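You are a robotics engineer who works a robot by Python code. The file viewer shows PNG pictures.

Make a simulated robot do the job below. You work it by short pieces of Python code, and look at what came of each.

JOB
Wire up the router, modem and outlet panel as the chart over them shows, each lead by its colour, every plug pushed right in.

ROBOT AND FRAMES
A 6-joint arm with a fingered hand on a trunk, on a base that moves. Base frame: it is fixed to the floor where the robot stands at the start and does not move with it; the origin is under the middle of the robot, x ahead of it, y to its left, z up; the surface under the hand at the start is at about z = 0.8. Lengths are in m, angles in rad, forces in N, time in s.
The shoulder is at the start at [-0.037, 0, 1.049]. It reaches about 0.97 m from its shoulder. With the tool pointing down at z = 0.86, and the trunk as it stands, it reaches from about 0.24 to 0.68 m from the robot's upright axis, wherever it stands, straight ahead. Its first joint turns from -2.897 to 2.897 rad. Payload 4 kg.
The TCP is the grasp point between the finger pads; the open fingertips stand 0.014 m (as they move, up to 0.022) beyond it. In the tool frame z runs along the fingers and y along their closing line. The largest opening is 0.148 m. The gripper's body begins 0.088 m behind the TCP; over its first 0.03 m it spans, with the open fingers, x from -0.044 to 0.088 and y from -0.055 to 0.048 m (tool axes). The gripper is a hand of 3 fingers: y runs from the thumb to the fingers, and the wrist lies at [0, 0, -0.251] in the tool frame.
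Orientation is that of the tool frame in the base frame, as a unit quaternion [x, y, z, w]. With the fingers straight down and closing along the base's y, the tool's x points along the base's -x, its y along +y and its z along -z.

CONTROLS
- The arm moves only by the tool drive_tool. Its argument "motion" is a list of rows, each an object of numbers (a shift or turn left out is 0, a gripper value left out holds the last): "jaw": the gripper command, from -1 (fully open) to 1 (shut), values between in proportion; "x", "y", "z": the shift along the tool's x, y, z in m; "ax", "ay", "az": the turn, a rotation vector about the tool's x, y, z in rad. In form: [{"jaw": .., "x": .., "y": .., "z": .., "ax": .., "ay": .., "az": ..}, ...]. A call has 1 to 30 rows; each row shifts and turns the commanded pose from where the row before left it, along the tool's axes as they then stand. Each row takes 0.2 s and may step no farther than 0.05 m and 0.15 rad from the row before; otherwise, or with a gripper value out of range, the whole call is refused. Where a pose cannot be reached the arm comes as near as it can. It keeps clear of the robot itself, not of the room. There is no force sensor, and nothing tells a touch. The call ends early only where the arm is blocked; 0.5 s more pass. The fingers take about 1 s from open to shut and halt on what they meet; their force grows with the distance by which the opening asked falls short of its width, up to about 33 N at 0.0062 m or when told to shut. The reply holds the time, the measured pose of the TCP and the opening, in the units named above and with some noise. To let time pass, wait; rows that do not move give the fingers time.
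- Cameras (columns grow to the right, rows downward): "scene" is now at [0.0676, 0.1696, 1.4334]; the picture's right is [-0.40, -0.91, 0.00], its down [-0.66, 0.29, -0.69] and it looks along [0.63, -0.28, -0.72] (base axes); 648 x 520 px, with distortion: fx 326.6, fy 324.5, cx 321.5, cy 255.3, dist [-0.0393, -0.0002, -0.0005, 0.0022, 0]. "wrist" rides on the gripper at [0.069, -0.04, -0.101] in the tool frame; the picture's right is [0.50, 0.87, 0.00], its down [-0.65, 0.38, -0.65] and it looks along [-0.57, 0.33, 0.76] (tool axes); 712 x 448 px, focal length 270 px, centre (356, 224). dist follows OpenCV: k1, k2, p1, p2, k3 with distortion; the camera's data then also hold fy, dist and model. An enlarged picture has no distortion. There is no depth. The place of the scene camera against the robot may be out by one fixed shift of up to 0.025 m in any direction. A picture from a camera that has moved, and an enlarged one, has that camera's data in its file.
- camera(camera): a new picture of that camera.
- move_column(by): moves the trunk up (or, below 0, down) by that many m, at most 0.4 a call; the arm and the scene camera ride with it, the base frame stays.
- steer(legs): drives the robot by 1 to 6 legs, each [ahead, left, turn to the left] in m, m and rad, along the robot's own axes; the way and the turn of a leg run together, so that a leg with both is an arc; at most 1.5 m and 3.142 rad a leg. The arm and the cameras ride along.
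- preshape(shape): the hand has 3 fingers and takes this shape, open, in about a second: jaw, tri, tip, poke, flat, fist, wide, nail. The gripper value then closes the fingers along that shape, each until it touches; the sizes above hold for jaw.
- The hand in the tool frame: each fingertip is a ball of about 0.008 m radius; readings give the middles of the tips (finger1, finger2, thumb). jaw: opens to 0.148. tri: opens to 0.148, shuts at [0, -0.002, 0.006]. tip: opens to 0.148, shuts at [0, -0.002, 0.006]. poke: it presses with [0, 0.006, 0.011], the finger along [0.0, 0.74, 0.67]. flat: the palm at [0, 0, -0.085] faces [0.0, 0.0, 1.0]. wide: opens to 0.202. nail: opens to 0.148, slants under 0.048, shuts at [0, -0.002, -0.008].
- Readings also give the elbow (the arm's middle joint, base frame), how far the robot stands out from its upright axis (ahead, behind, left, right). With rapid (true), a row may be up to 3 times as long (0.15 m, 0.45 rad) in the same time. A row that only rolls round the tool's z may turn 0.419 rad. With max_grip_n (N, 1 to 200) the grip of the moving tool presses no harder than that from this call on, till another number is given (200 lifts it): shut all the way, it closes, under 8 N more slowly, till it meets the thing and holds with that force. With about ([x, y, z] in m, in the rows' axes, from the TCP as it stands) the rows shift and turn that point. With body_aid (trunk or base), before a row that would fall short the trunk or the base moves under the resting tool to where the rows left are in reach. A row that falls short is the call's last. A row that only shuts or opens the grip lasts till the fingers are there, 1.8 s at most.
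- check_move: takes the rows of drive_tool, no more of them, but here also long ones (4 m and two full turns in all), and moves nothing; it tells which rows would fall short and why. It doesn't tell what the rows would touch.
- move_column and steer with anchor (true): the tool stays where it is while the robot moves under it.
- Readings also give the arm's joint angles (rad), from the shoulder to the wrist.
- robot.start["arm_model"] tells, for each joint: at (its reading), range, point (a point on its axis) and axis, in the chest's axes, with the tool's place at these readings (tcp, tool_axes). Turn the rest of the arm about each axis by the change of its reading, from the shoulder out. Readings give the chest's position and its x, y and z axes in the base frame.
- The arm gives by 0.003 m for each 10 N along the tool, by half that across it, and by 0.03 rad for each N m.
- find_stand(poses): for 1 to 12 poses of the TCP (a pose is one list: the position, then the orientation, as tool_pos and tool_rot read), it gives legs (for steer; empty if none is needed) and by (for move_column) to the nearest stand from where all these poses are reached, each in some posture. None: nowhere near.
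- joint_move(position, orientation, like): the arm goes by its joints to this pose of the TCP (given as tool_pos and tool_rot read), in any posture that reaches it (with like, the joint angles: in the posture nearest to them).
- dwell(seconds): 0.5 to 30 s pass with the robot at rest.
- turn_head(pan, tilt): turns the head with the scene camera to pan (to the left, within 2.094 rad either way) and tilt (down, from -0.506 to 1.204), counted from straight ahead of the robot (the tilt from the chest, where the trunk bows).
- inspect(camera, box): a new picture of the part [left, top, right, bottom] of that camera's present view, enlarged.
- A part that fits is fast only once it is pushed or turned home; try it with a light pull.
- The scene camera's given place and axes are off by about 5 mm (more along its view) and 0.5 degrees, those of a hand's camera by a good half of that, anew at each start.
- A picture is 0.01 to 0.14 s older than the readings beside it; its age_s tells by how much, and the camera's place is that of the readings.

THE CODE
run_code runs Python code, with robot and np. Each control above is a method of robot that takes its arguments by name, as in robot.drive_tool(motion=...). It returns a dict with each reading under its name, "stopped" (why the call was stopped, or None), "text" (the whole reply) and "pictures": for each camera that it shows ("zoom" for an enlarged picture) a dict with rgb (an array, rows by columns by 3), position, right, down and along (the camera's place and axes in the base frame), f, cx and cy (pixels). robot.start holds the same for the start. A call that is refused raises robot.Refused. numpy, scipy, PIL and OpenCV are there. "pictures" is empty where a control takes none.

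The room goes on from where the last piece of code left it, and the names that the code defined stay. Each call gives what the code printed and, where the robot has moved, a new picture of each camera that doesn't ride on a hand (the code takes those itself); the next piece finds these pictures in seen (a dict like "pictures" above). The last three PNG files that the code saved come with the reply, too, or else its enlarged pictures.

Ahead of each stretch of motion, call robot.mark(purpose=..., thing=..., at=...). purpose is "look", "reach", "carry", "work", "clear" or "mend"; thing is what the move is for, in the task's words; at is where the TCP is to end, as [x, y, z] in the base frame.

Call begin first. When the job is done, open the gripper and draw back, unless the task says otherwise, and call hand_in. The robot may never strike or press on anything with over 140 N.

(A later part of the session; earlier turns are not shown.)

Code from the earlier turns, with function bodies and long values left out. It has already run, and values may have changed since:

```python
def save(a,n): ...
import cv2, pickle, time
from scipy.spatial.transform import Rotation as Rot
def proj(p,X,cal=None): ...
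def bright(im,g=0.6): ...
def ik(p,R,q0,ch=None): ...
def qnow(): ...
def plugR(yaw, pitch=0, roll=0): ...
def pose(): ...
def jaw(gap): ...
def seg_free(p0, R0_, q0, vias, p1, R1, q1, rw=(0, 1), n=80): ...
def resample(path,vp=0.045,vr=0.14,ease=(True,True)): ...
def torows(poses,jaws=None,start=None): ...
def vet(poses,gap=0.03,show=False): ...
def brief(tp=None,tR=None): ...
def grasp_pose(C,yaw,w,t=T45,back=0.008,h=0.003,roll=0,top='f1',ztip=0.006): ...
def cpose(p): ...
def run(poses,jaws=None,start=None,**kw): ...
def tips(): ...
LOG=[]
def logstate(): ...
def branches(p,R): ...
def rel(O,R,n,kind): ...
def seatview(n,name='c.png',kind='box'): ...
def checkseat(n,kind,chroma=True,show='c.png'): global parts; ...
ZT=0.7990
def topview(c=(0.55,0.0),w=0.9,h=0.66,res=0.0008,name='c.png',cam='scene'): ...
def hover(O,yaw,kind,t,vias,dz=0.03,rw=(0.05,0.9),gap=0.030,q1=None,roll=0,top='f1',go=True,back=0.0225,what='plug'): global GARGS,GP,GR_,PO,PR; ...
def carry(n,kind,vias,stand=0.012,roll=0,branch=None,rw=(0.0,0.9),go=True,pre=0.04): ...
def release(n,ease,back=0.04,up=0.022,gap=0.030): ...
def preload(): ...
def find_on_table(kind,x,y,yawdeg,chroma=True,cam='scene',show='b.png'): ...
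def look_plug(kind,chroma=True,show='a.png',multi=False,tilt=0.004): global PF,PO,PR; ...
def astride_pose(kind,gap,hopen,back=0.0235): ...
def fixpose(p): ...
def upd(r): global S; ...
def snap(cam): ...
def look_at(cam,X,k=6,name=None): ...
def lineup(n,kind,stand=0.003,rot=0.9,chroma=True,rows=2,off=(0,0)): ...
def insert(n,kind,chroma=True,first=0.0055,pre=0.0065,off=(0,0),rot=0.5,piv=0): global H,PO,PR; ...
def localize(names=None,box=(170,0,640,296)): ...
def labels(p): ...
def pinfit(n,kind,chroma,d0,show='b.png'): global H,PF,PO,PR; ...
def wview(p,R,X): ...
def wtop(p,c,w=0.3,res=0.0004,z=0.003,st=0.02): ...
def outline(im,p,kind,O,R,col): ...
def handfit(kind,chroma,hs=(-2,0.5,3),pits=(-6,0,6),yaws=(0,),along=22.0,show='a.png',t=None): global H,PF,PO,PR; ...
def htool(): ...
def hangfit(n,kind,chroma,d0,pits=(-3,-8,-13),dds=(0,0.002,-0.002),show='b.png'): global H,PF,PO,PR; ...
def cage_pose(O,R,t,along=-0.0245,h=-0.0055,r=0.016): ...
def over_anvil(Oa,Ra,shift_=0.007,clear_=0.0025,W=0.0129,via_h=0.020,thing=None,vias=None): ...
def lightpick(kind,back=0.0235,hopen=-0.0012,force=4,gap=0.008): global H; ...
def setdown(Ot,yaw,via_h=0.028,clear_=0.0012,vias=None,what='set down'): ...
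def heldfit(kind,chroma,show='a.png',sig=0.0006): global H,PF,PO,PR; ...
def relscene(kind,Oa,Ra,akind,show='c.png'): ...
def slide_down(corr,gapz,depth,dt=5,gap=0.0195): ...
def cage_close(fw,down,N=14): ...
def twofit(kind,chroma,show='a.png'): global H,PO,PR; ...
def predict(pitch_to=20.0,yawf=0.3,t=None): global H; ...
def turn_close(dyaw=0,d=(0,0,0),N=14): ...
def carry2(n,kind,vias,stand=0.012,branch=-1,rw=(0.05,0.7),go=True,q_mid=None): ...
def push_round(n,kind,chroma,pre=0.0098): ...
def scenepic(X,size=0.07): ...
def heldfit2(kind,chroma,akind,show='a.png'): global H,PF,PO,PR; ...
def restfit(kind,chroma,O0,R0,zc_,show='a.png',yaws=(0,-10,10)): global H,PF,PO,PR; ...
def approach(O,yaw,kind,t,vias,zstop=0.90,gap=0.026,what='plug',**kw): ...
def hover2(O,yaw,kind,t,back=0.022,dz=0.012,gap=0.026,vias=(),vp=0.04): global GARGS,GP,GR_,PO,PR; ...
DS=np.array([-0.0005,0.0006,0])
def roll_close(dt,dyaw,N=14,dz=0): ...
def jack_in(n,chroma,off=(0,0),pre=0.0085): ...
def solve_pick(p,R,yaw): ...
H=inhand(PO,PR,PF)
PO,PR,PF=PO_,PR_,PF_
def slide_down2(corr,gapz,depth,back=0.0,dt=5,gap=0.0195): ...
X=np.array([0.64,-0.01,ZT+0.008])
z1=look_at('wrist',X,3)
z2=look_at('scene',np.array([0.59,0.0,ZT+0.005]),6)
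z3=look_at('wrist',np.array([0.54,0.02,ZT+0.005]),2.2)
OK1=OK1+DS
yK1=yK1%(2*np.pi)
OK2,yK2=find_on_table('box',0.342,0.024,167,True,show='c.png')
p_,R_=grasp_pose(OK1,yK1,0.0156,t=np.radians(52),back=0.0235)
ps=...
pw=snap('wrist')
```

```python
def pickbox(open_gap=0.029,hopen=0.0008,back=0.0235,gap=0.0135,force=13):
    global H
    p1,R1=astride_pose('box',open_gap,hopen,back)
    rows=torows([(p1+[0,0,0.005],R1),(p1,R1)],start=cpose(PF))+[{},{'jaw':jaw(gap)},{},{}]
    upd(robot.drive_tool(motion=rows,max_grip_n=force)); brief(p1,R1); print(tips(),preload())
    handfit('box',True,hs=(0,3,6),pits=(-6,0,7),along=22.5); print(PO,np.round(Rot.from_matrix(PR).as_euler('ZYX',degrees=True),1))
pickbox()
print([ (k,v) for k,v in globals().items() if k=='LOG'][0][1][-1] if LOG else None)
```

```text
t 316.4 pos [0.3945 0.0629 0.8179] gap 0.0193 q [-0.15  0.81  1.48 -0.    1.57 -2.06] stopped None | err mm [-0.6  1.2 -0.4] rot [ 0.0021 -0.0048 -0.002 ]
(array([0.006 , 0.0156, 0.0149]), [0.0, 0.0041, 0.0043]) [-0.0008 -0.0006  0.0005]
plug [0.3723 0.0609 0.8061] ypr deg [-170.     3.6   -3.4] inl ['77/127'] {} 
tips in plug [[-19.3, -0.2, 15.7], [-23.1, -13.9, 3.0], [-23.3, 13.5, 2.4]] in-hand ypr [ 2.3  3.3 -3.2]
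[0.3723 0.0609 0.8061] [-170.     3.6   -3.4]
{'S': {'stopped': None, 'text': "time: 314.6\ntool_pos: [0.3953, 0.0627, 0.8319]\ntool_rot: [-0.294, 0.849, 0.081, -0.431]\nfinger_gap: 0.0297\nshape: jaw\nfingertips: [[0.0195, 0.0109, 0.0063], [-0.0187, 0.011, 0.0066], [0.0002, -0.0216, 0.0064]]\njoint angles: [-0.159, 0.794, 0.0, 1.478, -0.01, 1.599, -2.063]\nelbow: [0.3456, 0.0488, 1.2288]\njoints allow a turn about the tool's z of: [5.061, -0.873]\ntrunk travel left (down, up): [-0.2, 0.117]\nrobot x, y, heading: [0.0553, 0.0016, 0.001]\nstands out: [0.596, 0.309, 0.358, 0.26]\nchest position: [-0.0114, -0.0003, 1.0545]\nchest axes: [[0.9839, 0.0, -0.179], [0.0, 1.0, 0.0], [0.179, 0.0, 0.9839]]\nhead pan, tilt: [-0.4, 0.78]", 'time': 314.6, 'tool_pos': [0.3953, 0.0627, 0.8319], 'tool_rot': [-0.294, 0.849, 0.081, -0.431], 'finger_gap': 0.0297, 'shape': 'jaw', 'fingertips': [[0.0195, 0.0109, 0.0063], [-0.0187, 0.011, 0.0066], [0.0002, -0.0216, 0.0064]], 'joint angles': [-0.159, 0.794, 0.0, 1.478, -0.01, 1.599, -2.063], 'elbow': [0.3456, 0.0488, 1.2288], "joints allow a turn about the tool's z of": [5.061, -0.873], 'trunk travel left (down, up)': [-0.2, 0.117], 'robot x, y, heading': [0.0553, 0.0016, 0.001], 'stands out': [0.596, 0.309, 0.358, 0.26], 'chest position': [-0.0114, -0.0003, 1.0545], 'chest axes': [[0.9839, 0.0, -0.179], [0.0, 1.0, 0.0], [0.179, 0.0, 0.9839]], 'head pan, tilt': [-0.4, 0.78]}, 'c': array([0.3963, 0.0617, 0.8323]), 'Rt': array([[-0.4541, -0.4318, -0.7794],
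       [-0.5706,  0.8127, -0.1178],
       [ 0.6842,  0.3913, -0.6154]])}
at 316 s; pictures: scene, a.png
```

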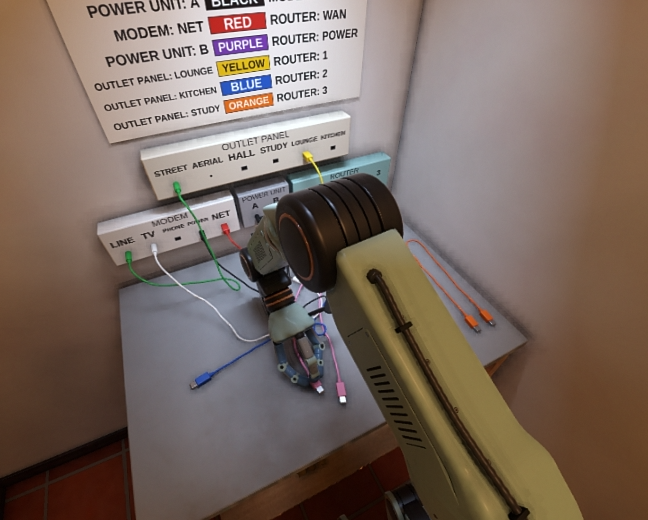

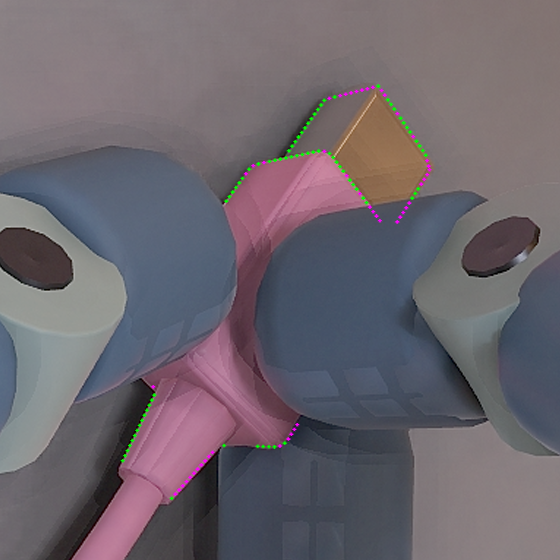

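```python
p,R=pose(); vi=[p+[0.004,0.004,0.045],[0.45,0.12,0.93],[0.54,0.205,0.965],[0.64,0.245,0.96]]
ps=carry('PHONE','box',vi,stand=0.012,branch=-1,rw=(0.04,0.88),pre=0.04,go=False)
q=qnow()
for a,b in ps:
    q,_=ik(a,b,q); print(np.round(a,3),np.round(b[:,2],2),'cam',np.round(a+b@[0.078,-0.045,-0.113],2),'wr',np.round(a-b[:,2]*0.251,2),np.round(q[3:],2))
```

```text
rows 29 maxdq 0.17 ikerr 0.0000 limit 0.44 q_end [-0.44  0.61  1.55  1.2  -0.38  0.1 ] {'table': (0.017, 'tip', 0), 'wall': (0.071, 'tip', 28), 'right': (0.378, 'cam', 1), 'low': (0.026, 'tip', 28), 'up': (0.067, 'kn', 28)}
[0.395 0.063 0.833] [-0.76 -0.11 -0.64] cam [ 0.46 -0.01  0.94] wr [0.59 0.09 0.99] [-0.01  1.57 -2.07]
[0.397 0.065 0.849] [-0.73 -0.07 -0.68] cam [ 0.45 -0.01  0.96] wr [0.58 0.08 1.02] [ 0.02  1.53 -2.02]
[0.399 0.067 0.866] [-0.67 -0.01 -0.74] cam [ 0.44 -0.01  0.98] wr [0.57 0.07 1.05] [ 0.06  1.46 -1.95]
[0.404 0.073 0.88 ] [-0.6   0.05 -0.8 ] cam [ 0.43 -0.    1.  ] wr [0.56 0.06 1.08] [ 0.1   1.4  -1.87]
[0.412 0.081 0.892] [-0.53  0.1  -0.84] cam [0.42 0.   1.01] wr [0.54 0.06 1.1 ] [ 0.15  1.33 -1.8 ]
[0.421 0.09  0.904] [-0.45  0.15 -0.88] cam [0.41 0.01 1.03] wr [0.53 0.05 1.13] [ 0.19  1.26 -1.72]
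[0.43  0.1   0.914] [-0.36  0.19 -0.91] cam [0.4  0.03 1.03] wr [0.52 0.05 1.14] [ 0.23  1.19 -1.64]
[0.44  0.11  0.922] [-0.28  0.24 -0.93] cam [0.39 0.04 1.04] wr [0.51 0.05 1.16] [ 0.28  1.11 -1.55]
[0.449 0.119 0.929] [-0.2   0.27 -0.94] cam [0.39 0.06 1.04] wr [0.5  0.05 1.17] [ 0.33  1.04 -1.47]
[0.458 0.128 0.935] [-0.12  0.31 -0.94] cam [0.38 0.07 1.05] wr [0.49 0.05 1.17] [ 0.37  0.96 -1.39]
[0.467 0.138 0.941] [-0.04  0.33 -0.94] cam [0.38 0.09 1.05] wr [0.48 0.05 1.18] [ 0.42  0.88 -1.3 ]
[0.476 0.148 0.946] [ 0.03  0.36 -0.93] cam [0.38 0.11 1.05] wr [0.47 0.06 1.18] [ 0.47  0.8  -1.21]
[0.486 0.159 0.951] [ 0.11  0.38 -0.92] cam [0.39 0.13 1.05] wr [0.46 0.06 1.18] [ 0.52  0.72 -1.12]
[0.497 0.17  0.956] [ 0.18  0.39 -0.9 ] cam [0.39 0.15 1.05] wr [0.45 0.07 1.18] [ 0.57  0.64 -1.03]
[0.508 0.18  0.96 ] [ 0.25  0.4  -0.88] cam [0.4  0.17 1.05] wr [0.45 0.08 1.18] [ 0.62  0.56 -0.94]
[0.519 0.19  0.963] [ 0.31  0.4  -0.86] cam [0.41 0.19 1.05] wr [0.44 0.09 1.18] [ 0.67  0.48 -0.85]
[0.53  0.199 0.964] [ 0.37  0.4  -0.84] cam [0.42 0.21 1.06] wr [0.44 0.1  1.18] [ 0.72  0.4  -0.76]
[0.542 0.206 0.965] [ 0.42  0.39 -0.82] cam [0.43 0.23 1.06] wr [0.44 0.11 1.17] [ 0.77  0.32 -0.67]
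[0.555 0.213 0.965] [ 0.48  0.37 -0.8 ] cam [0.45 0.24 1.06] wr [0.44 0.12 1.17] [ 0.83  0.24 -0.58]
[0.569 0.221 0.964] [ 0.53  0.35 -0.78] cam [0.46 0.26 1.06] wr [0.44 0.13 1.16] [ 0.88  0.15 -0.49]
[0.583 0.229 0.964] [ 0.57  0.32 -0.75] cam [0.48 0.27 1.06] wr [0.44 0.15 1.15] [ 0.93  0.07 -0.41]
[0.599 0.235 0.963] [ 0.62  0.29 -0.73] cam [0.51 0.29 1.06] wr [0.44 0.16 1.15] [ 0.9  -0.01 -0.23]
[0.615 0.241 0.962] [ 0.66  0.26 -0.7 ] cam [0.53 0.3  1.06] wr [0.45 0.18 1.14] [ 1.02 -0.09 -0.22]
[0.632 0.244 0.961] [ 0.7   0.22 -0.68] cam [0.55 0.31 1.06] wr [0.46 0.19 1.13] [ 1.07 -0.16 -0.14]
[0.649 0.245 0.959] [ 0.74  0.17 -0.65] cam [0.57 0.31 1.06] wr [0.46 0.2  1.12] [ 1.11 -0.24 -0.06]
[0.668 0.245 0.953] [ 0.77  0.12 -0.63] cam [0.6  0.31 1.06] wr [0.48 0.22 1.11] [ 1.16 -0.31  0.03]
[0.693 0.246 0.945] [ 0.79  0.06 -0.6 ] cam [0.63 0.32 1.05] wr [0.49 0.23 1.1 ] [ 1.2  -0.38  0.1 ]
[0.723 0.247 0.938] [ 0.81  0.05 -0.58] cam [0.66 0.32 1.04] wr [0.52 0.23 1.08] [ 1.2  -0.38  0.1 ]
[0.738 0.248 0.936] [ 0.82  0.05 -0.57] cam [0.67 0.32 1.04] wr [0.53 0.24 1.08] [ 1.2  -0.38  0.1 ]
at 316 s; pictures: none, as the robot has not moved
```

```python
ps=carry('PHONE','box',vi,stand=0.012,branch=-1,rw=(0.04,0.88),pre=0.04)
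localize(); handfit('box',True,hs=(1,4),pits=(-8,-2,4,10),along=22.5); rel(PO,PR,'PHONE','box'); save(bright(snap('wrist')['rgb']),'b.png'); print(preload())
```

```text
rows 29 maxdq 0.17 ikerr 0.0000 limit 0.44 q_end [-0.44  0.61  1.55  1.2  -0.38  0.1 ] {'table': (0.017, 'tip', 0), 'wall': (0.071, 'tip', 28), 'right': (0.378, 'cam', 1), 'low': (0.026, 'tip', 28), 'up': (0.067, 'kn', 28)}
t 322.7 pos [0.7378 0.2472 0.9334] gap 0.0167 q [-0.44  0.61  1.55  1.22 -0.37  0.08] stopped None | err mm [-0.3 -0.9 -2.2] rot [-0.0031  0.0081 -0.0005]
reading-cam base [-0.2 -0.5 -0.8] tool [-0.9  0.1  0.2] rot [-0.7  1.5  0.6]
(array([0.0043, 0.0148, 0.0143]), [-0.0001, 0.0044, 0.0051])
loc ['PHONE'] 18 [ 0.05 -0.13  0.06  1.05 -0.08 -0.02] rms mm 0.02
plug [0.7608 0.2484 0.9234] ypr deg [ 1.2 -0.2  2.8] inl ['84/124'] {} 
tips in plug [[-20.3, -0.0, 14.4], [-23.0, -12.9, 2.8], [-22.7, 12.6, 2.0]] in-hand ypr [ 0.3  2.6 -0.5]
tip vs PHONE (in,left,up) mm [-12.07  -1.05  -1.43] ypr [-2.1 -0.2  2.8]
[ 0.0002 -0.0001  0.0014]
at 323 s; pictures: scene, a.png, b.png
```

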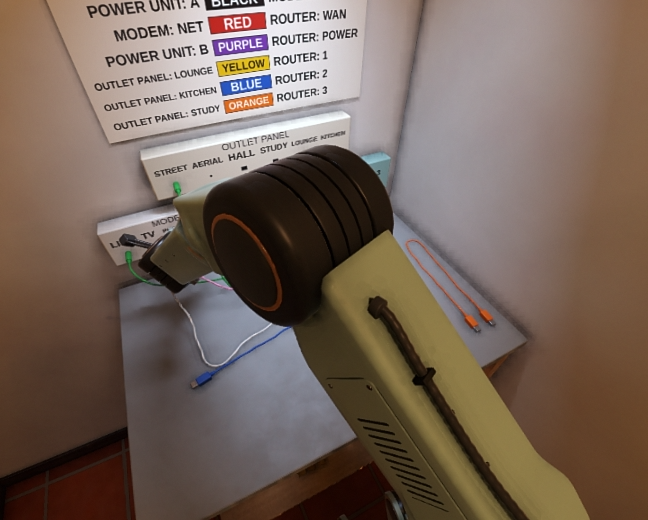

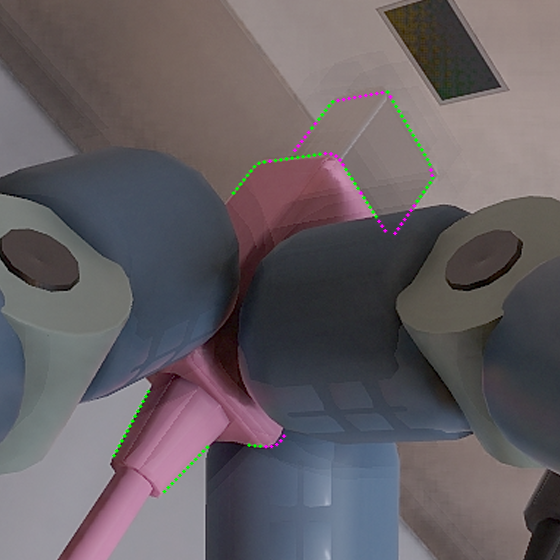

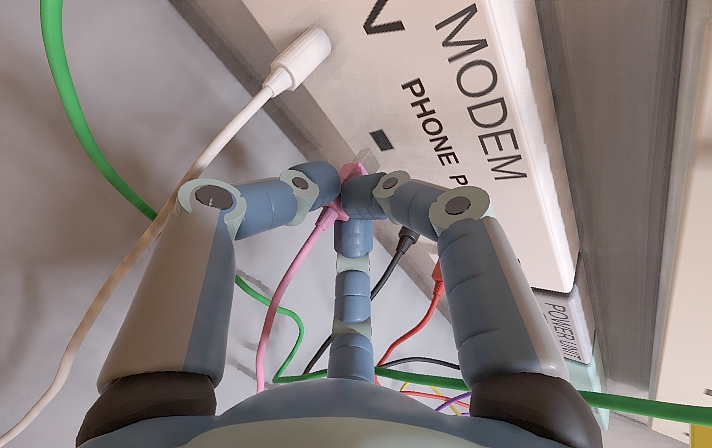

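```python
e=lineup('PHONE','box',stand=0.003,rot=0.9,off=(0,-0.0005)); print(preload())
```

```text
t 323.5 pos [0.747  0.2476 0.9349] gap 0.0159 q [-0.43  0.63  1.52  1.25 -0.36 -0.01] stopped None | err mm [-0.1 -1.  -0.3] rot [ 0.0074 -0.0042  0.0013]
(array([0.0038, 0.0148, 0.0143]), [0.0008, 0.0044, 0.0051])
loc [] 15 [ 0.12 -2.34  0.46  0.18  0.02 -0.21] rms mm 0.04
plug [0.7697 0.2503 0.9246] ypr deg [3.3 0.9 0.4] inl ['91/124'] {} 
tip vs PHONE (in,left,up) mm [-3.04  0.72 -0.42] ypr [-0.   0.9  0.4]
[[-20.1, -1.0, 13.6], [-23.1, -12.8, 2.9], [-22.7, 12.7, 2.2]]
[0.0002 0.0007 0.0016]
at 324 s; pictures: scene, a.png, c.png
```

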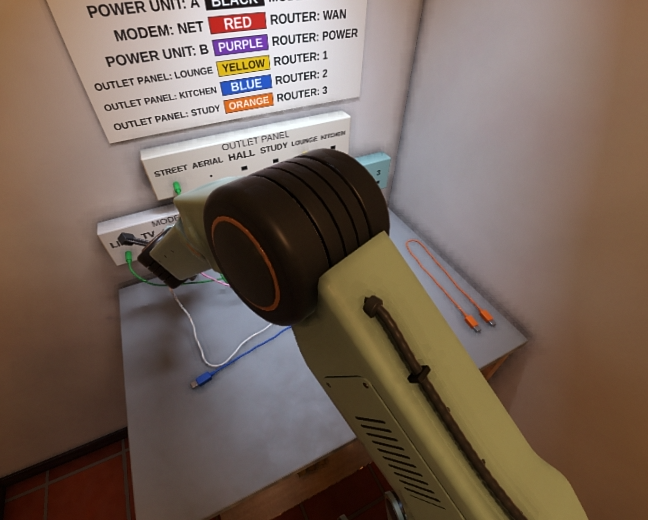

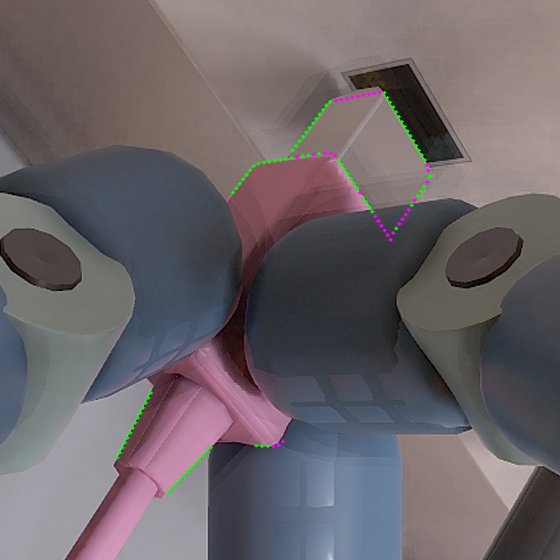

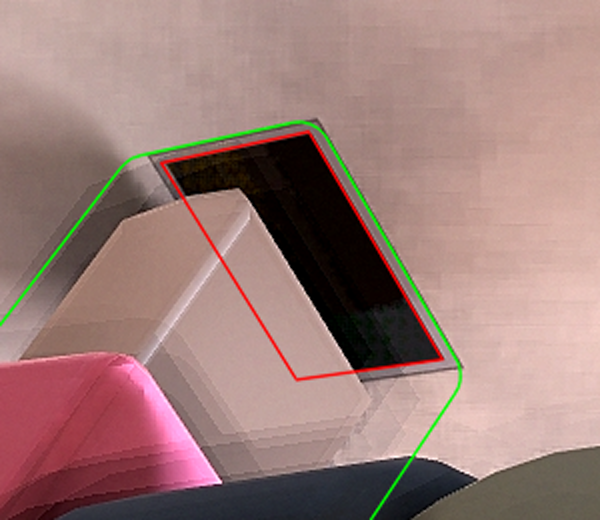

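```python
print(insert('PHONE','box'))
```

```text
t 324.6 pos [0.7546 0.2495 0.9371] gap 0.0171 q [-0.43  0.65  1.48  1.29 -0.36 -0.07] stopped None | err mm [-0.9  0.5  1. ] rot [-0.0073  0.0049  0.0015]
(array([0.0024, 0.016 , 0.0157]), [-0.0005, 0.0047, 0.0045])
loc [] 14 [ 0.22 -1.25  2.02  0.48 -0.21 -0.33] rms mm 0.03
plug [0.7765 0.2499 0.9251] ypr deg [2.3 2.  3.7] inl ['58/90'] {} 
tip vs PHONE (in,left,up) mm [ 3.67 -0.3  -0.21] ypr [-1.1  2.   3.7]
t 325.6 pos [0.7646 0.2493 0.938 ] gap 0.0171 q [-0.42  0.67  1.43  1.37 -0.34 -0.15] stopped None | err mm [-3.9 -1.   0.9] rot [0.0014 0.0031 0.0002]
(array([0.0013, 0.0149, 0.0157]), [-0.0007, 0.0043, 0.0045]) preload [ 0.0046 -0.001  -0.0015]
loc [] 11 [ 0.88 -0.34  0.38  0.25 -0.2  -0.25] rms mm 0.04
front face mm [0.23 0.01 0.  ] ypr [ 0.1  0.2 -0.8] score 26
[0.0002 0.     0.    ]
at 326 s; pictures: scene, a.png, c.png, b.png
```

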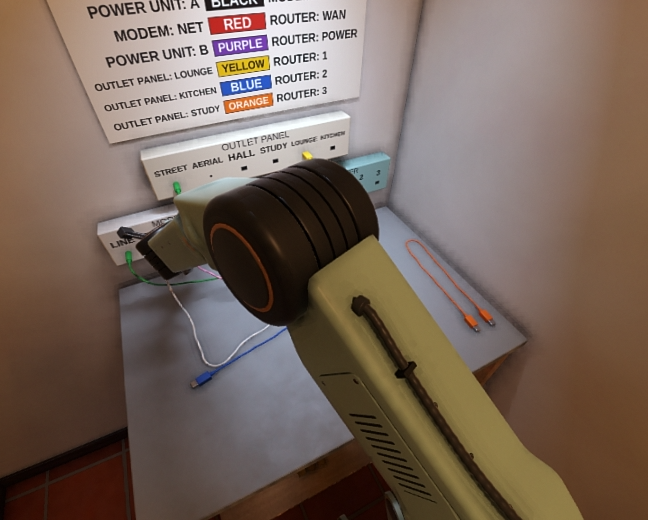

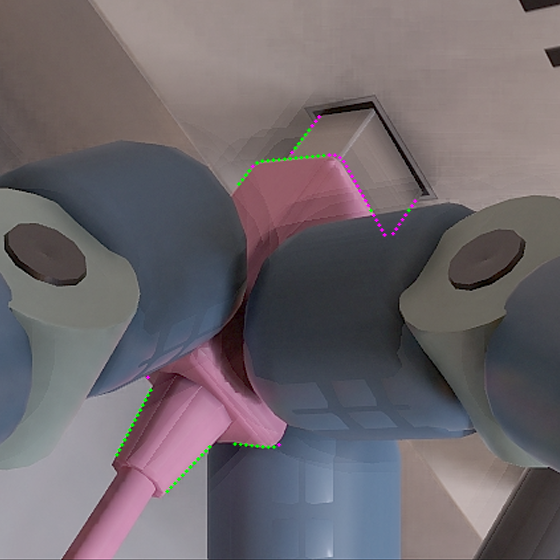

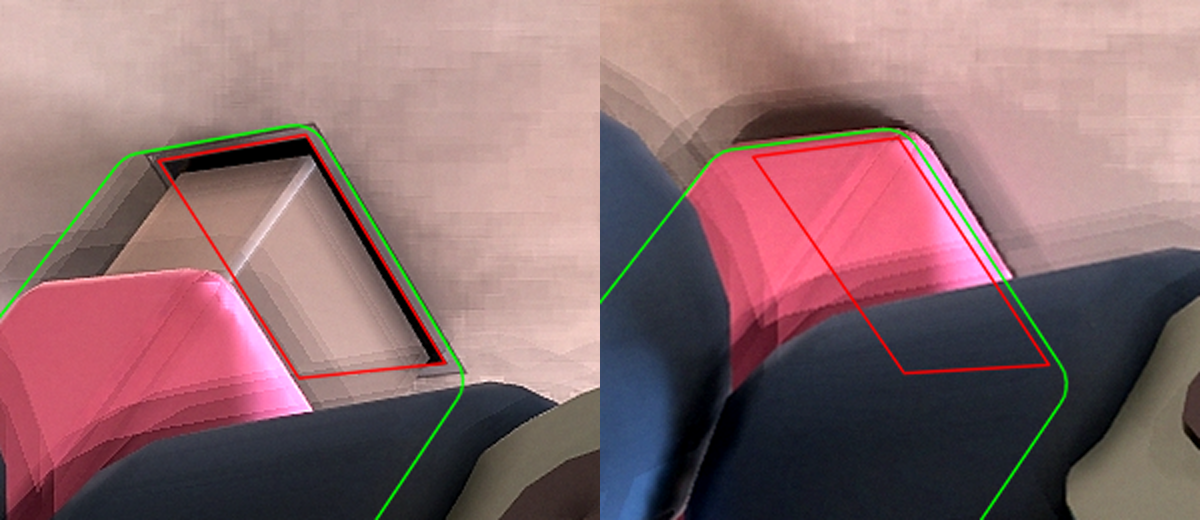

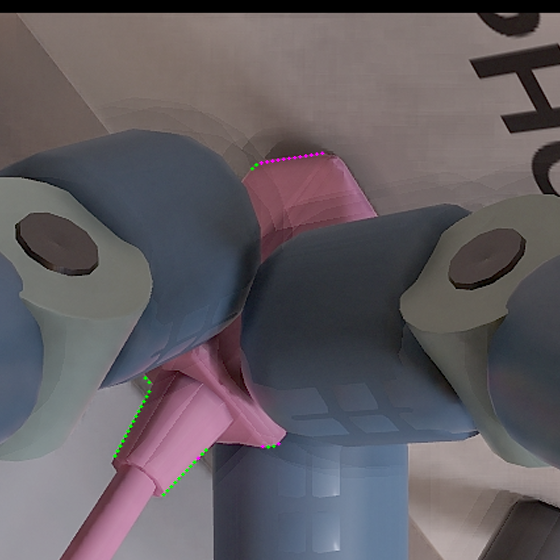

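```python
release('PHONE',0.0063,gap=0.026); checkseat('PHONE','box',True); save(bright(snap('wrist')['rgb']),'b.png'); seatview('PHONE','a.png','box');
```

```text
t 327.8 pos [0.7207 0.2461 0.9582] gap 0.0268 q [-0.46  0.54  1.62  1.24 -0.39  0.  ] stopped None
(array([0.0206, 0.0204, 0.0209]), [0.0067, 0.0052, 0.0059])
loc [] 15 [ 0.13 -1.57  0.7  -0.16 -0.08 -0.1 ] rms mm 0.02
plug [0.7854 0.2506 0.9254] ypr deg [3.4 0.3 1.4] inl ['136/153'] {} 
SEAT PHONE front face (in,left,up) mm [-0.3   0.17  0.52]
at 328 s; pictures: scene, c.png, b.png, a.png
```

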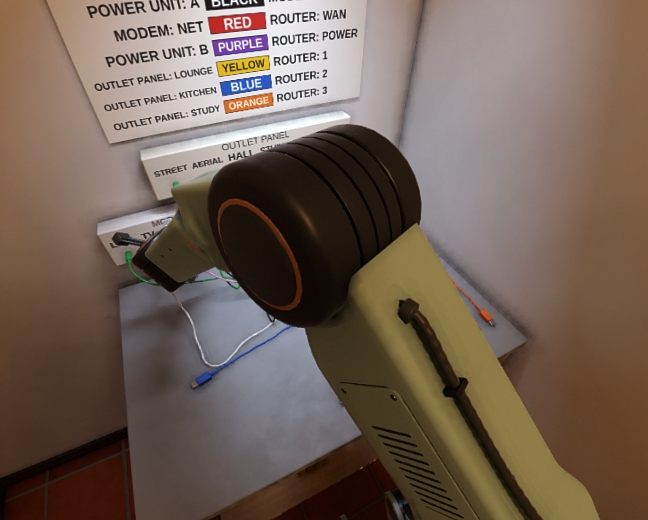

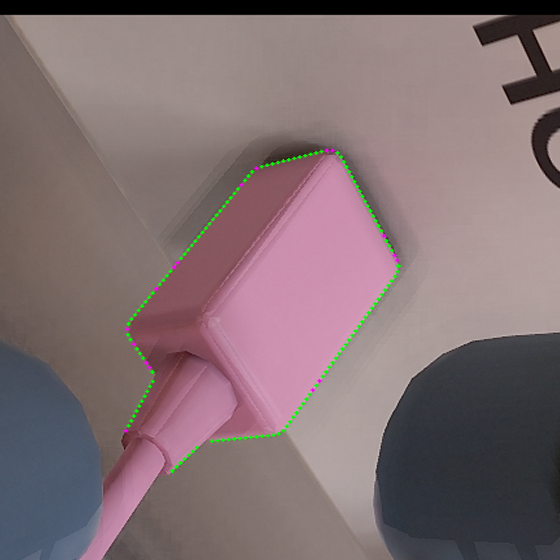

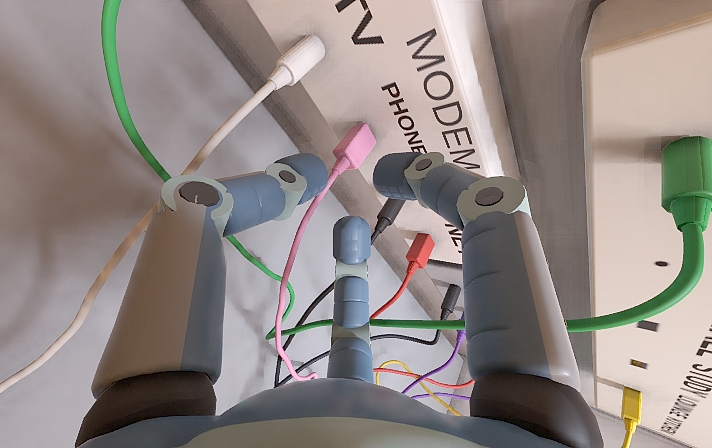

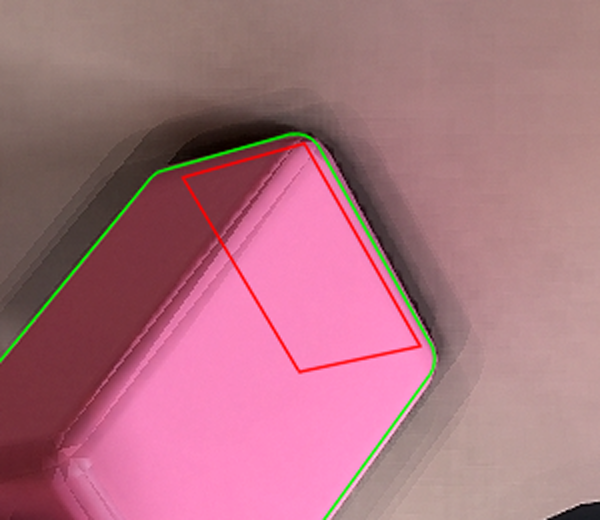

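```python
THING='white lead'
approach(np.array([0.66,0.012,ZT+0.0064]),np.radians(45),'jack',50,[[0.645,0.235,0.975],[0.60,0.11,0.97],[0.615,0.01,0.935]],zstop=0.92,gap=0.026,what='second plug',back=0.022)
pw=snap('wrist'); save(bright(pw['rgb']),'b.png'); topview((0.56,0.08),0.7,0.5,0.0006)
```

```text
rows 12 maxdq 0.37 ikerr 0.0000 limit 0.30 q_end [ 0.27  0.67  1.77 -1.54 -0.77  1.77] {'table': (0.011, 'tip', 11), 'wall': (0.099, 'tip', 0), 'right': (0.206, 'wrist', 11), 'low': (0.054, 'tip', 0), 'up': (0.078, 'tip', 0)}
t 329.9 pos [0.6117 0.0171 0.9447] gap 0.027 q [ 0.19  0.31  2.16 -0.94 -0.7   1.39] stopped None | err mm [ 0.6 -2.   0.8] rot [ 0.007  -0.0003 -0.0033]
reading-cam base [ 0.1 -0.8 -1.3] tool [-1.5 -0.1  0.4] rot [-0.1  1.   0.5]
at 330 s; pictures: scene, b.png, c.png
```

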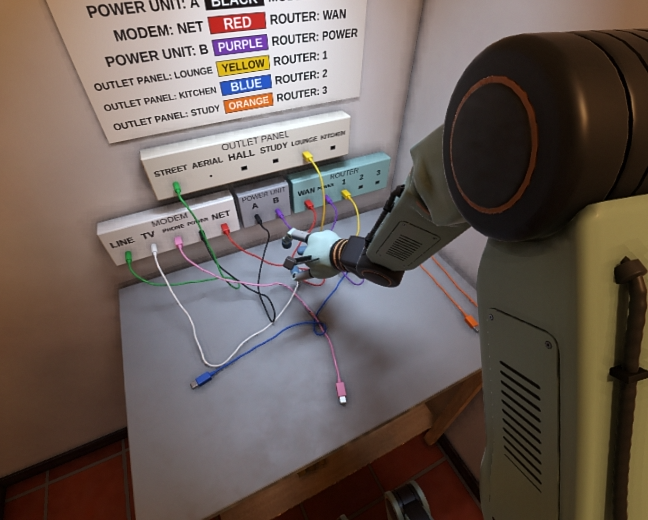

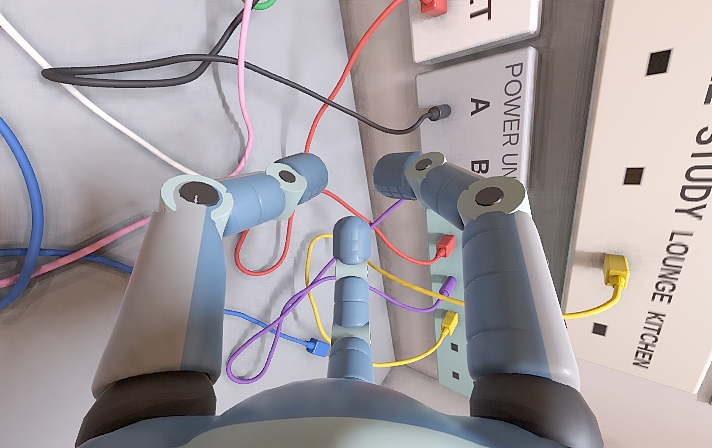

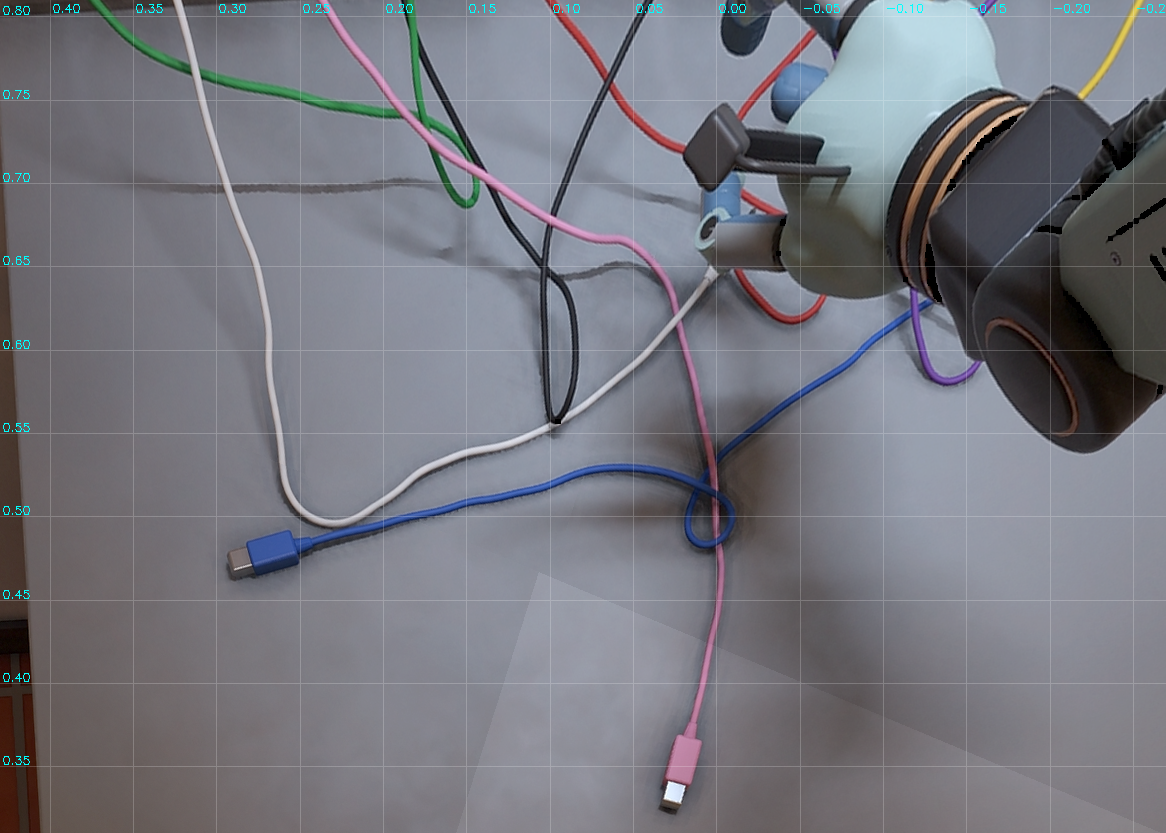

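```python
X=np.array([0.645,0.0,ZT+0.008])
z1=look_at('wrist',X,3); z2=look_at('scene',X,6)
save(cv2.resize(bright(z1['rgb'],0.8),None,fx=1.5,fy=1.5,interpolation=cv2.INTER_CUBIC),'a.png'); save(cv2.resize(bright(z2['rgb'],0.8),None,fx=1.6,fy=1.6,interpolation=cv2.INTER_CUBIC),'b.png')
save(wtop(look_at('wrist',X,1.6),(0.63,0.02),0.28,0.0003,st=0.02),'c.png')
```

```text
at 330 s; pictures: a.png, b.png, c.png
```

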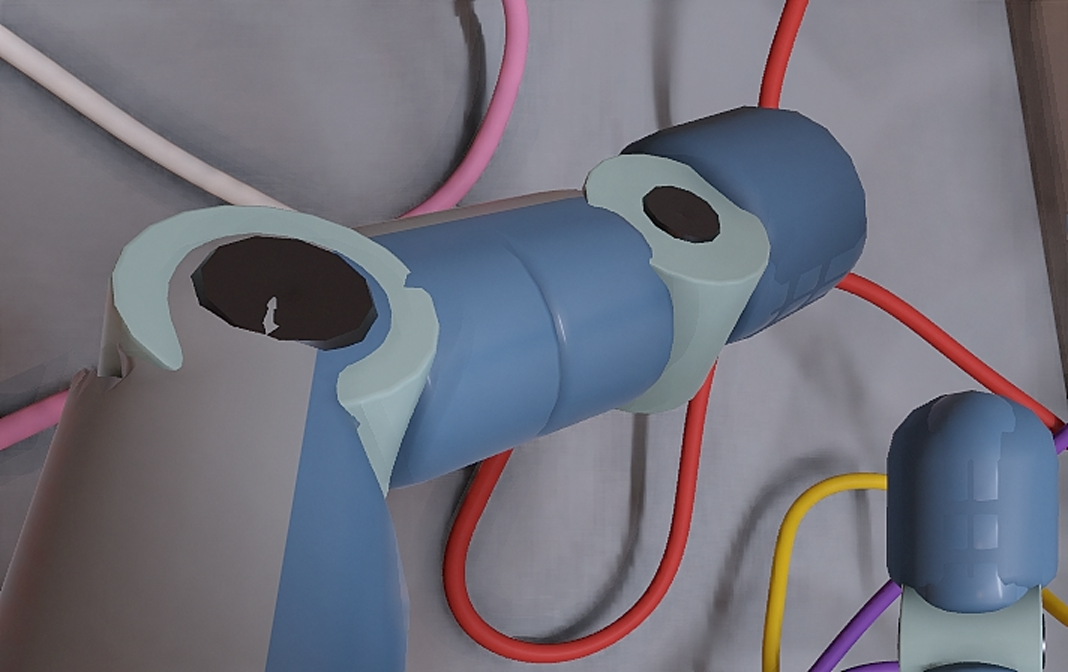

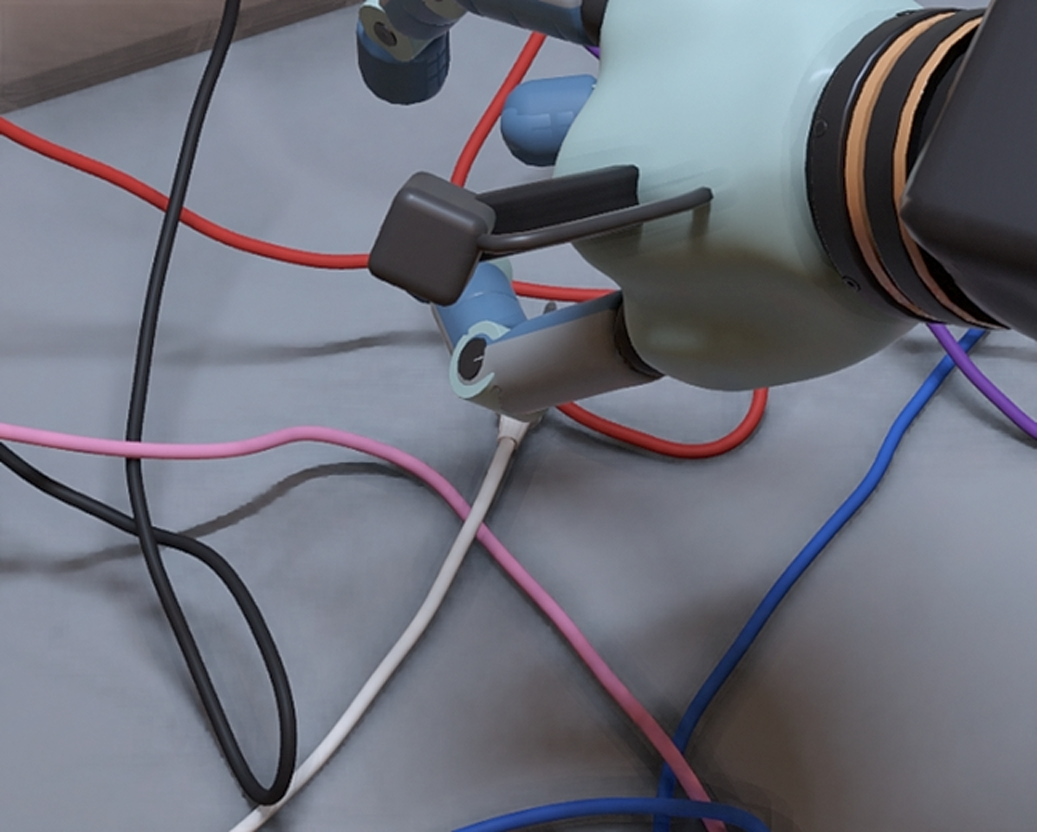

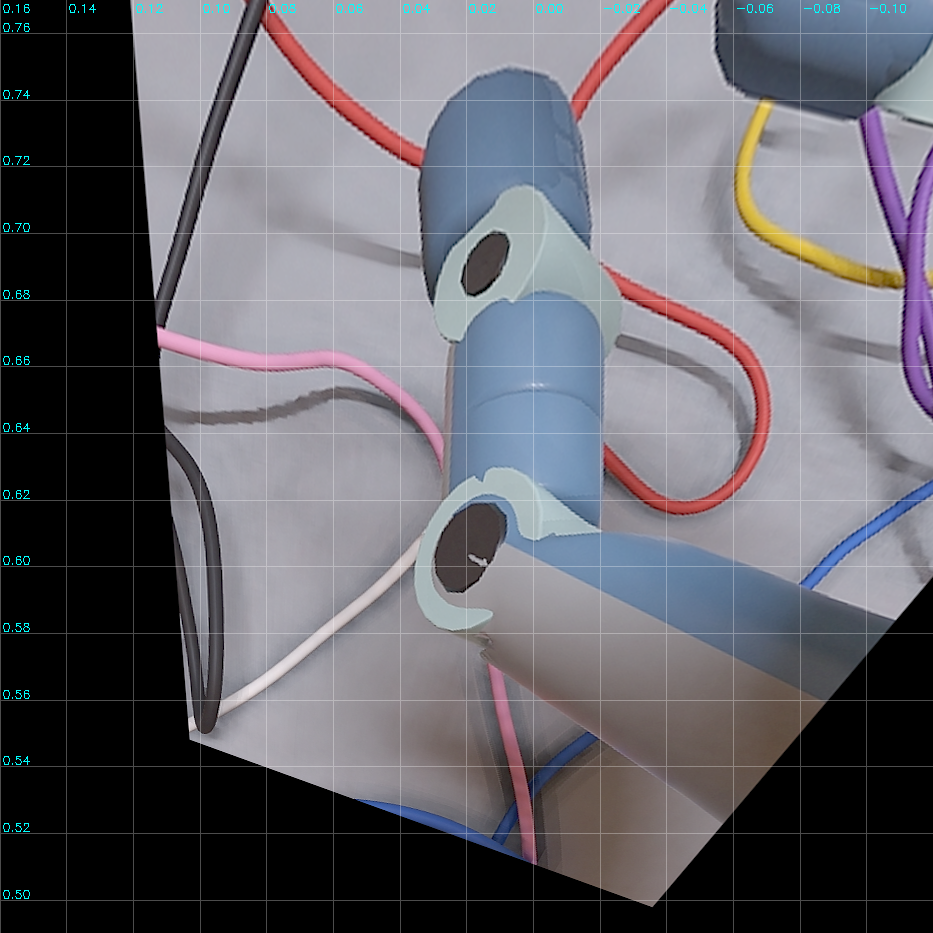

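```python
pw_prev=look_at('wrist',X,1.6); zs_prev=scenepic(np.array([0.66,-0.01,ZT+0.01]),0.2)
yW=np.radians(-30); OW1=np.array([0.674,-0.016,ZT+0.0064])
GARGS=dict(t=np.radians(48),back=0.05,roll=0,top='f1'); GP,GR_=grasp_pose(OW1,yW,0.0129,h=0.003,**GARGS); hp=GP+[0,0,0.048]
q1,e=solve_pick(hp,GR_,yW); p,R=pose()
ps=resample(seg_free(p,R,qnow(),[(p+hp)/2+[-0.004,0,0.012]],hp,GR_,q1,rw=(0,0.9))); vet(ps)
for a,b in ps: print(np.round(a,3),np.round(b[:,2],2),'cam',np.round(a+b@[0.078,-0.045,-0.113],2))
robot.mark(purpose='reach',thing='white lead, second plug',at=GP.tolist()); run(ps); logstate()
pw=snap('wrist'); save(bright(pw['rgb']),'b.png'); z1=look_at('wrist',OW1-plugR(yW)[:,0]*0.02,2.5); save(cv2.resize(bright(z1['rgb'],0.8),None,fx=1.5,fy=1.5,interpolation=cv2.INTER_CUBIC),'a.png')
save(wtop(look_at('wrist',X,1.3),(0.64,0.01),0.2,0.00025,st=0.01),'c.png')
```

```text
rows 10 maxdq 0.30 ikerr 0.0000 limit 0.34 q_end [-0.22  0.5   1.96  1.27 -0.59  0.35] {'table': (0.047, 'tip', 9), 'wall': (0.188, 'cam', 9), 'right': (0.283, 'wrist', 0), 'low': (0.143, 'cam', 9), 'up': (0.154, 'cam', 9)}
[0.613 0.016 0.94 ] [ 0.79  0.33 -0.51] cam [0.51 0.06 1.03]
[0.614 0.015 0.934] [ 0.82  0.26 -0.51] cam [0.51 0.07 1.02]
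[0.616 0.014 0.925] [ 0.85  0.15 -0.51] cam [0.52 0.08 1.01]
[0.618 0.013 0.918] [ 0.86  0.04 -0.51] cam [0.54 0.09 1.01]
[0.62  0.012 0.91 ] [ 0.84 -0.07 -0.53] cam [0.55 0.1  1.  ]
[0.622 0.011 0.902] [ 0.81 -0.18 -0.56] cam [0.57 0.11 1.  ]
[0.624 0.01  0.894] [ 0.76 -0.26 -0.59] cam [0.59 0.11 0.99]
[0.626 0.01  0.885] [ 0.71 -0.33 -0.63] cam [0.6  0.11 0.99]
[0.628 0.009 0.877] [ 0.66 -0.36 -0.66] cam [0.62 0.1  0.99]
[0.632 0.008 0.867] [ 0.64 -0.37 -0.67] cam [0.62 0.1  0.98]
t 332.2 pos [0.6324 0.0113 0.8673] gap 0.027 q [-0.23  0.5   1.96  1.26 -0.59  0.36] stopped None | err mm [0.7 2.9 0.7] rot [-0.0035 -0.0042  0.0062]
reading-cam base [-0.9 -0.9  0.1] tool [-0.8  1.  -0.3] rot [ 3.  -2.3  0.4]
at 332 s; pictures: scene, b.png, a.png, c.png
```

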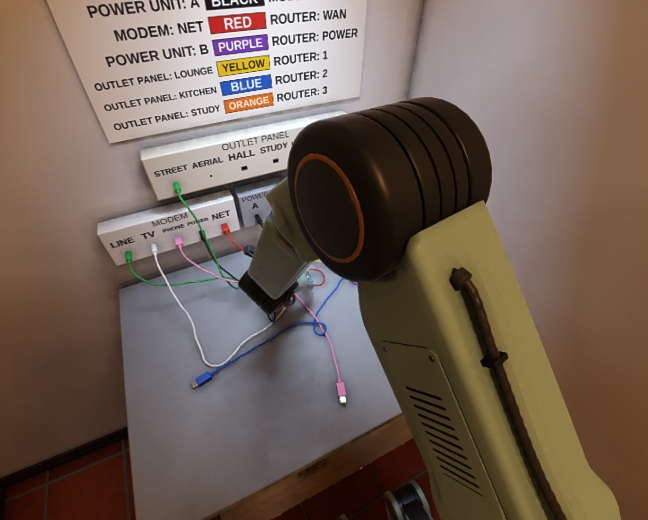

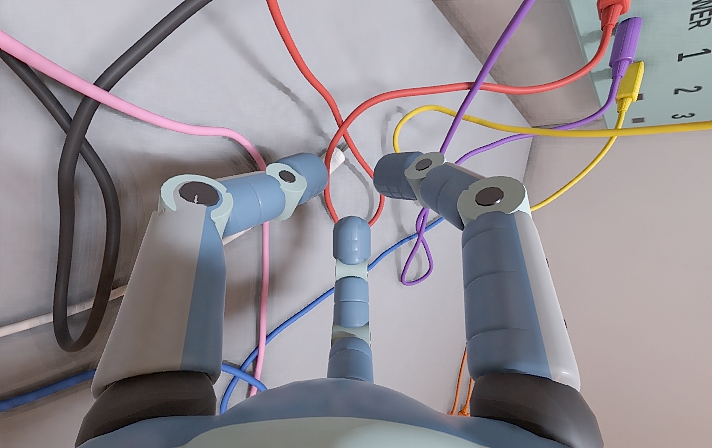

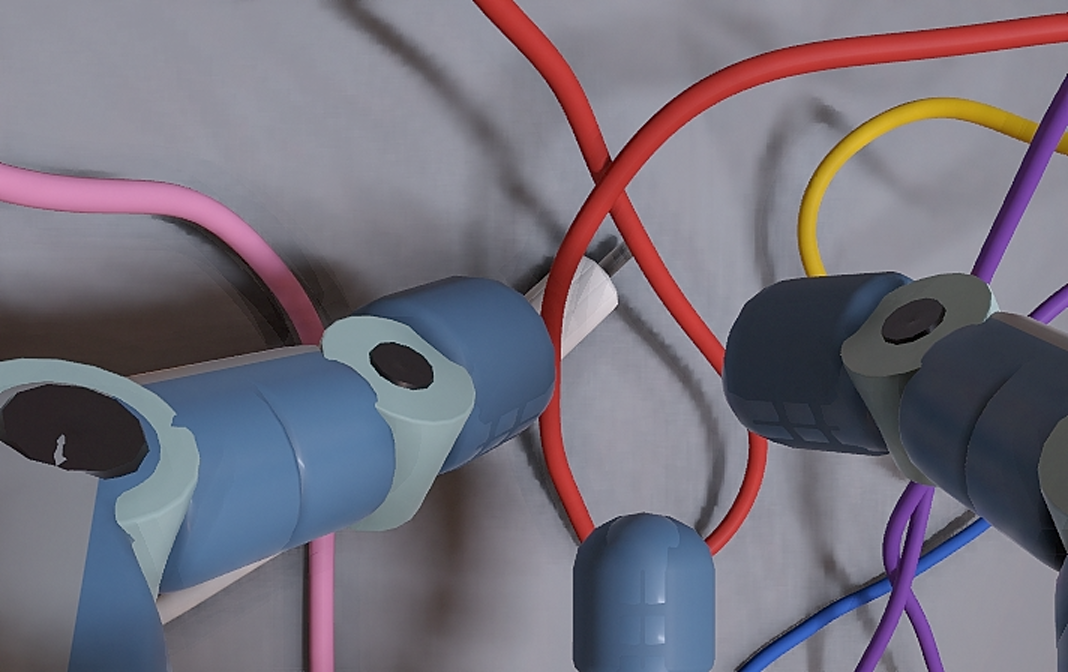

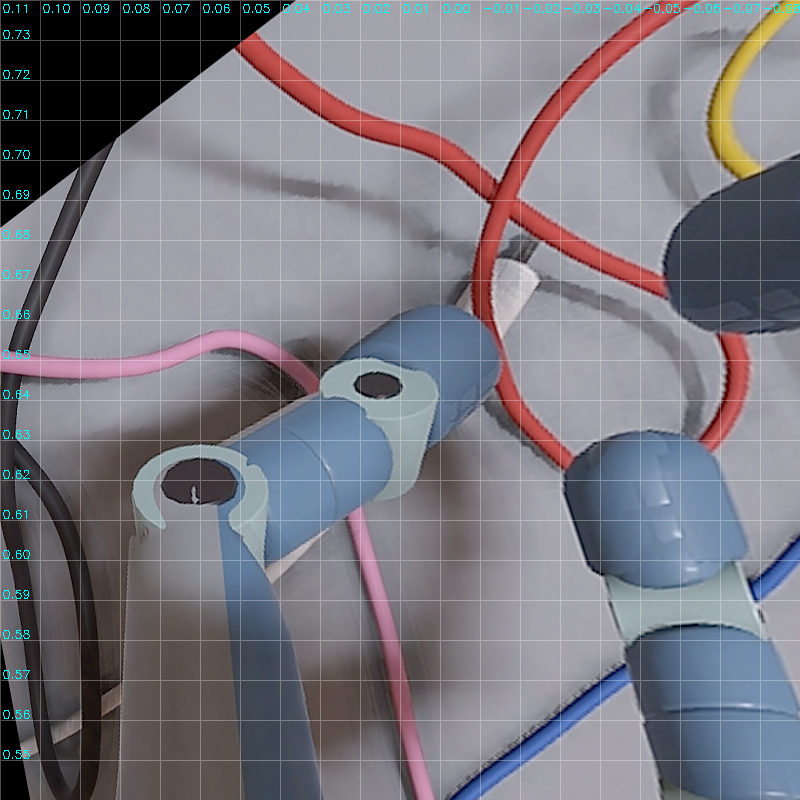

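```python
PO,PR=np.array([0.671,-0.017,ZT+0.0064]),plugR(np.radians(-35))
look_plug('jack',False,multi=True,show='a.png'); print(PO,np.degrees(np.arctan2(PR[1,0],PR[0,0])))
im=bright(zs_prev['rgb']).copy(); outline(im,zs_prev,'jack',PO,PR,(0,255,0)); c=proj(zs_prev,PO).astype(int); save(cv2.resize(im[c[1]-90:c[1]+130,c[0]-130:c[0]+110],None,fx=3,fy=3,interpolation=cv2.INTER_CUBIC),'b.png')
# voxel carving of the red strand from the two wrist views + scene
pw_now=look_at('wrist',np.array([0.66,-0.01,ZT+0.01]),2.0)
def colmask(p,which):
    a=p['rgb'].astype(float); r,g,b=a[...,0],a[...,1],a[...,2]
    if which=='red': return (r>1.8*g)&(r>1.7*b)&(r>50)&(b<1.35*g+5)
    if which=='pink': return (r>1.25*g)&(b>1.1*g)&(r>b)&(r>60)
zs_now=scenepic(np.array([0.66,-0.01,ZT+0.01]),0.2)
save(np.vstack([cv2.resize(bright(zs_now['rgb']),(712,571)),bright(pw_now['rgb'])]),'c.png')
```

```text
plug [ 0.6701 -0.0151  0.8055] ypr deg [-33.8   0.    0. ] inl ['78/98'] {} 
[[-27.6, 2.4, 73.3], [-46.9, -16.1, 51.4], [-49.8, 19.9, 49.7]]
[ 0.6701 -0.0151  0.8055] -33.779141975912005
at 332 s; pictures: a.png, b.png, c.png
```

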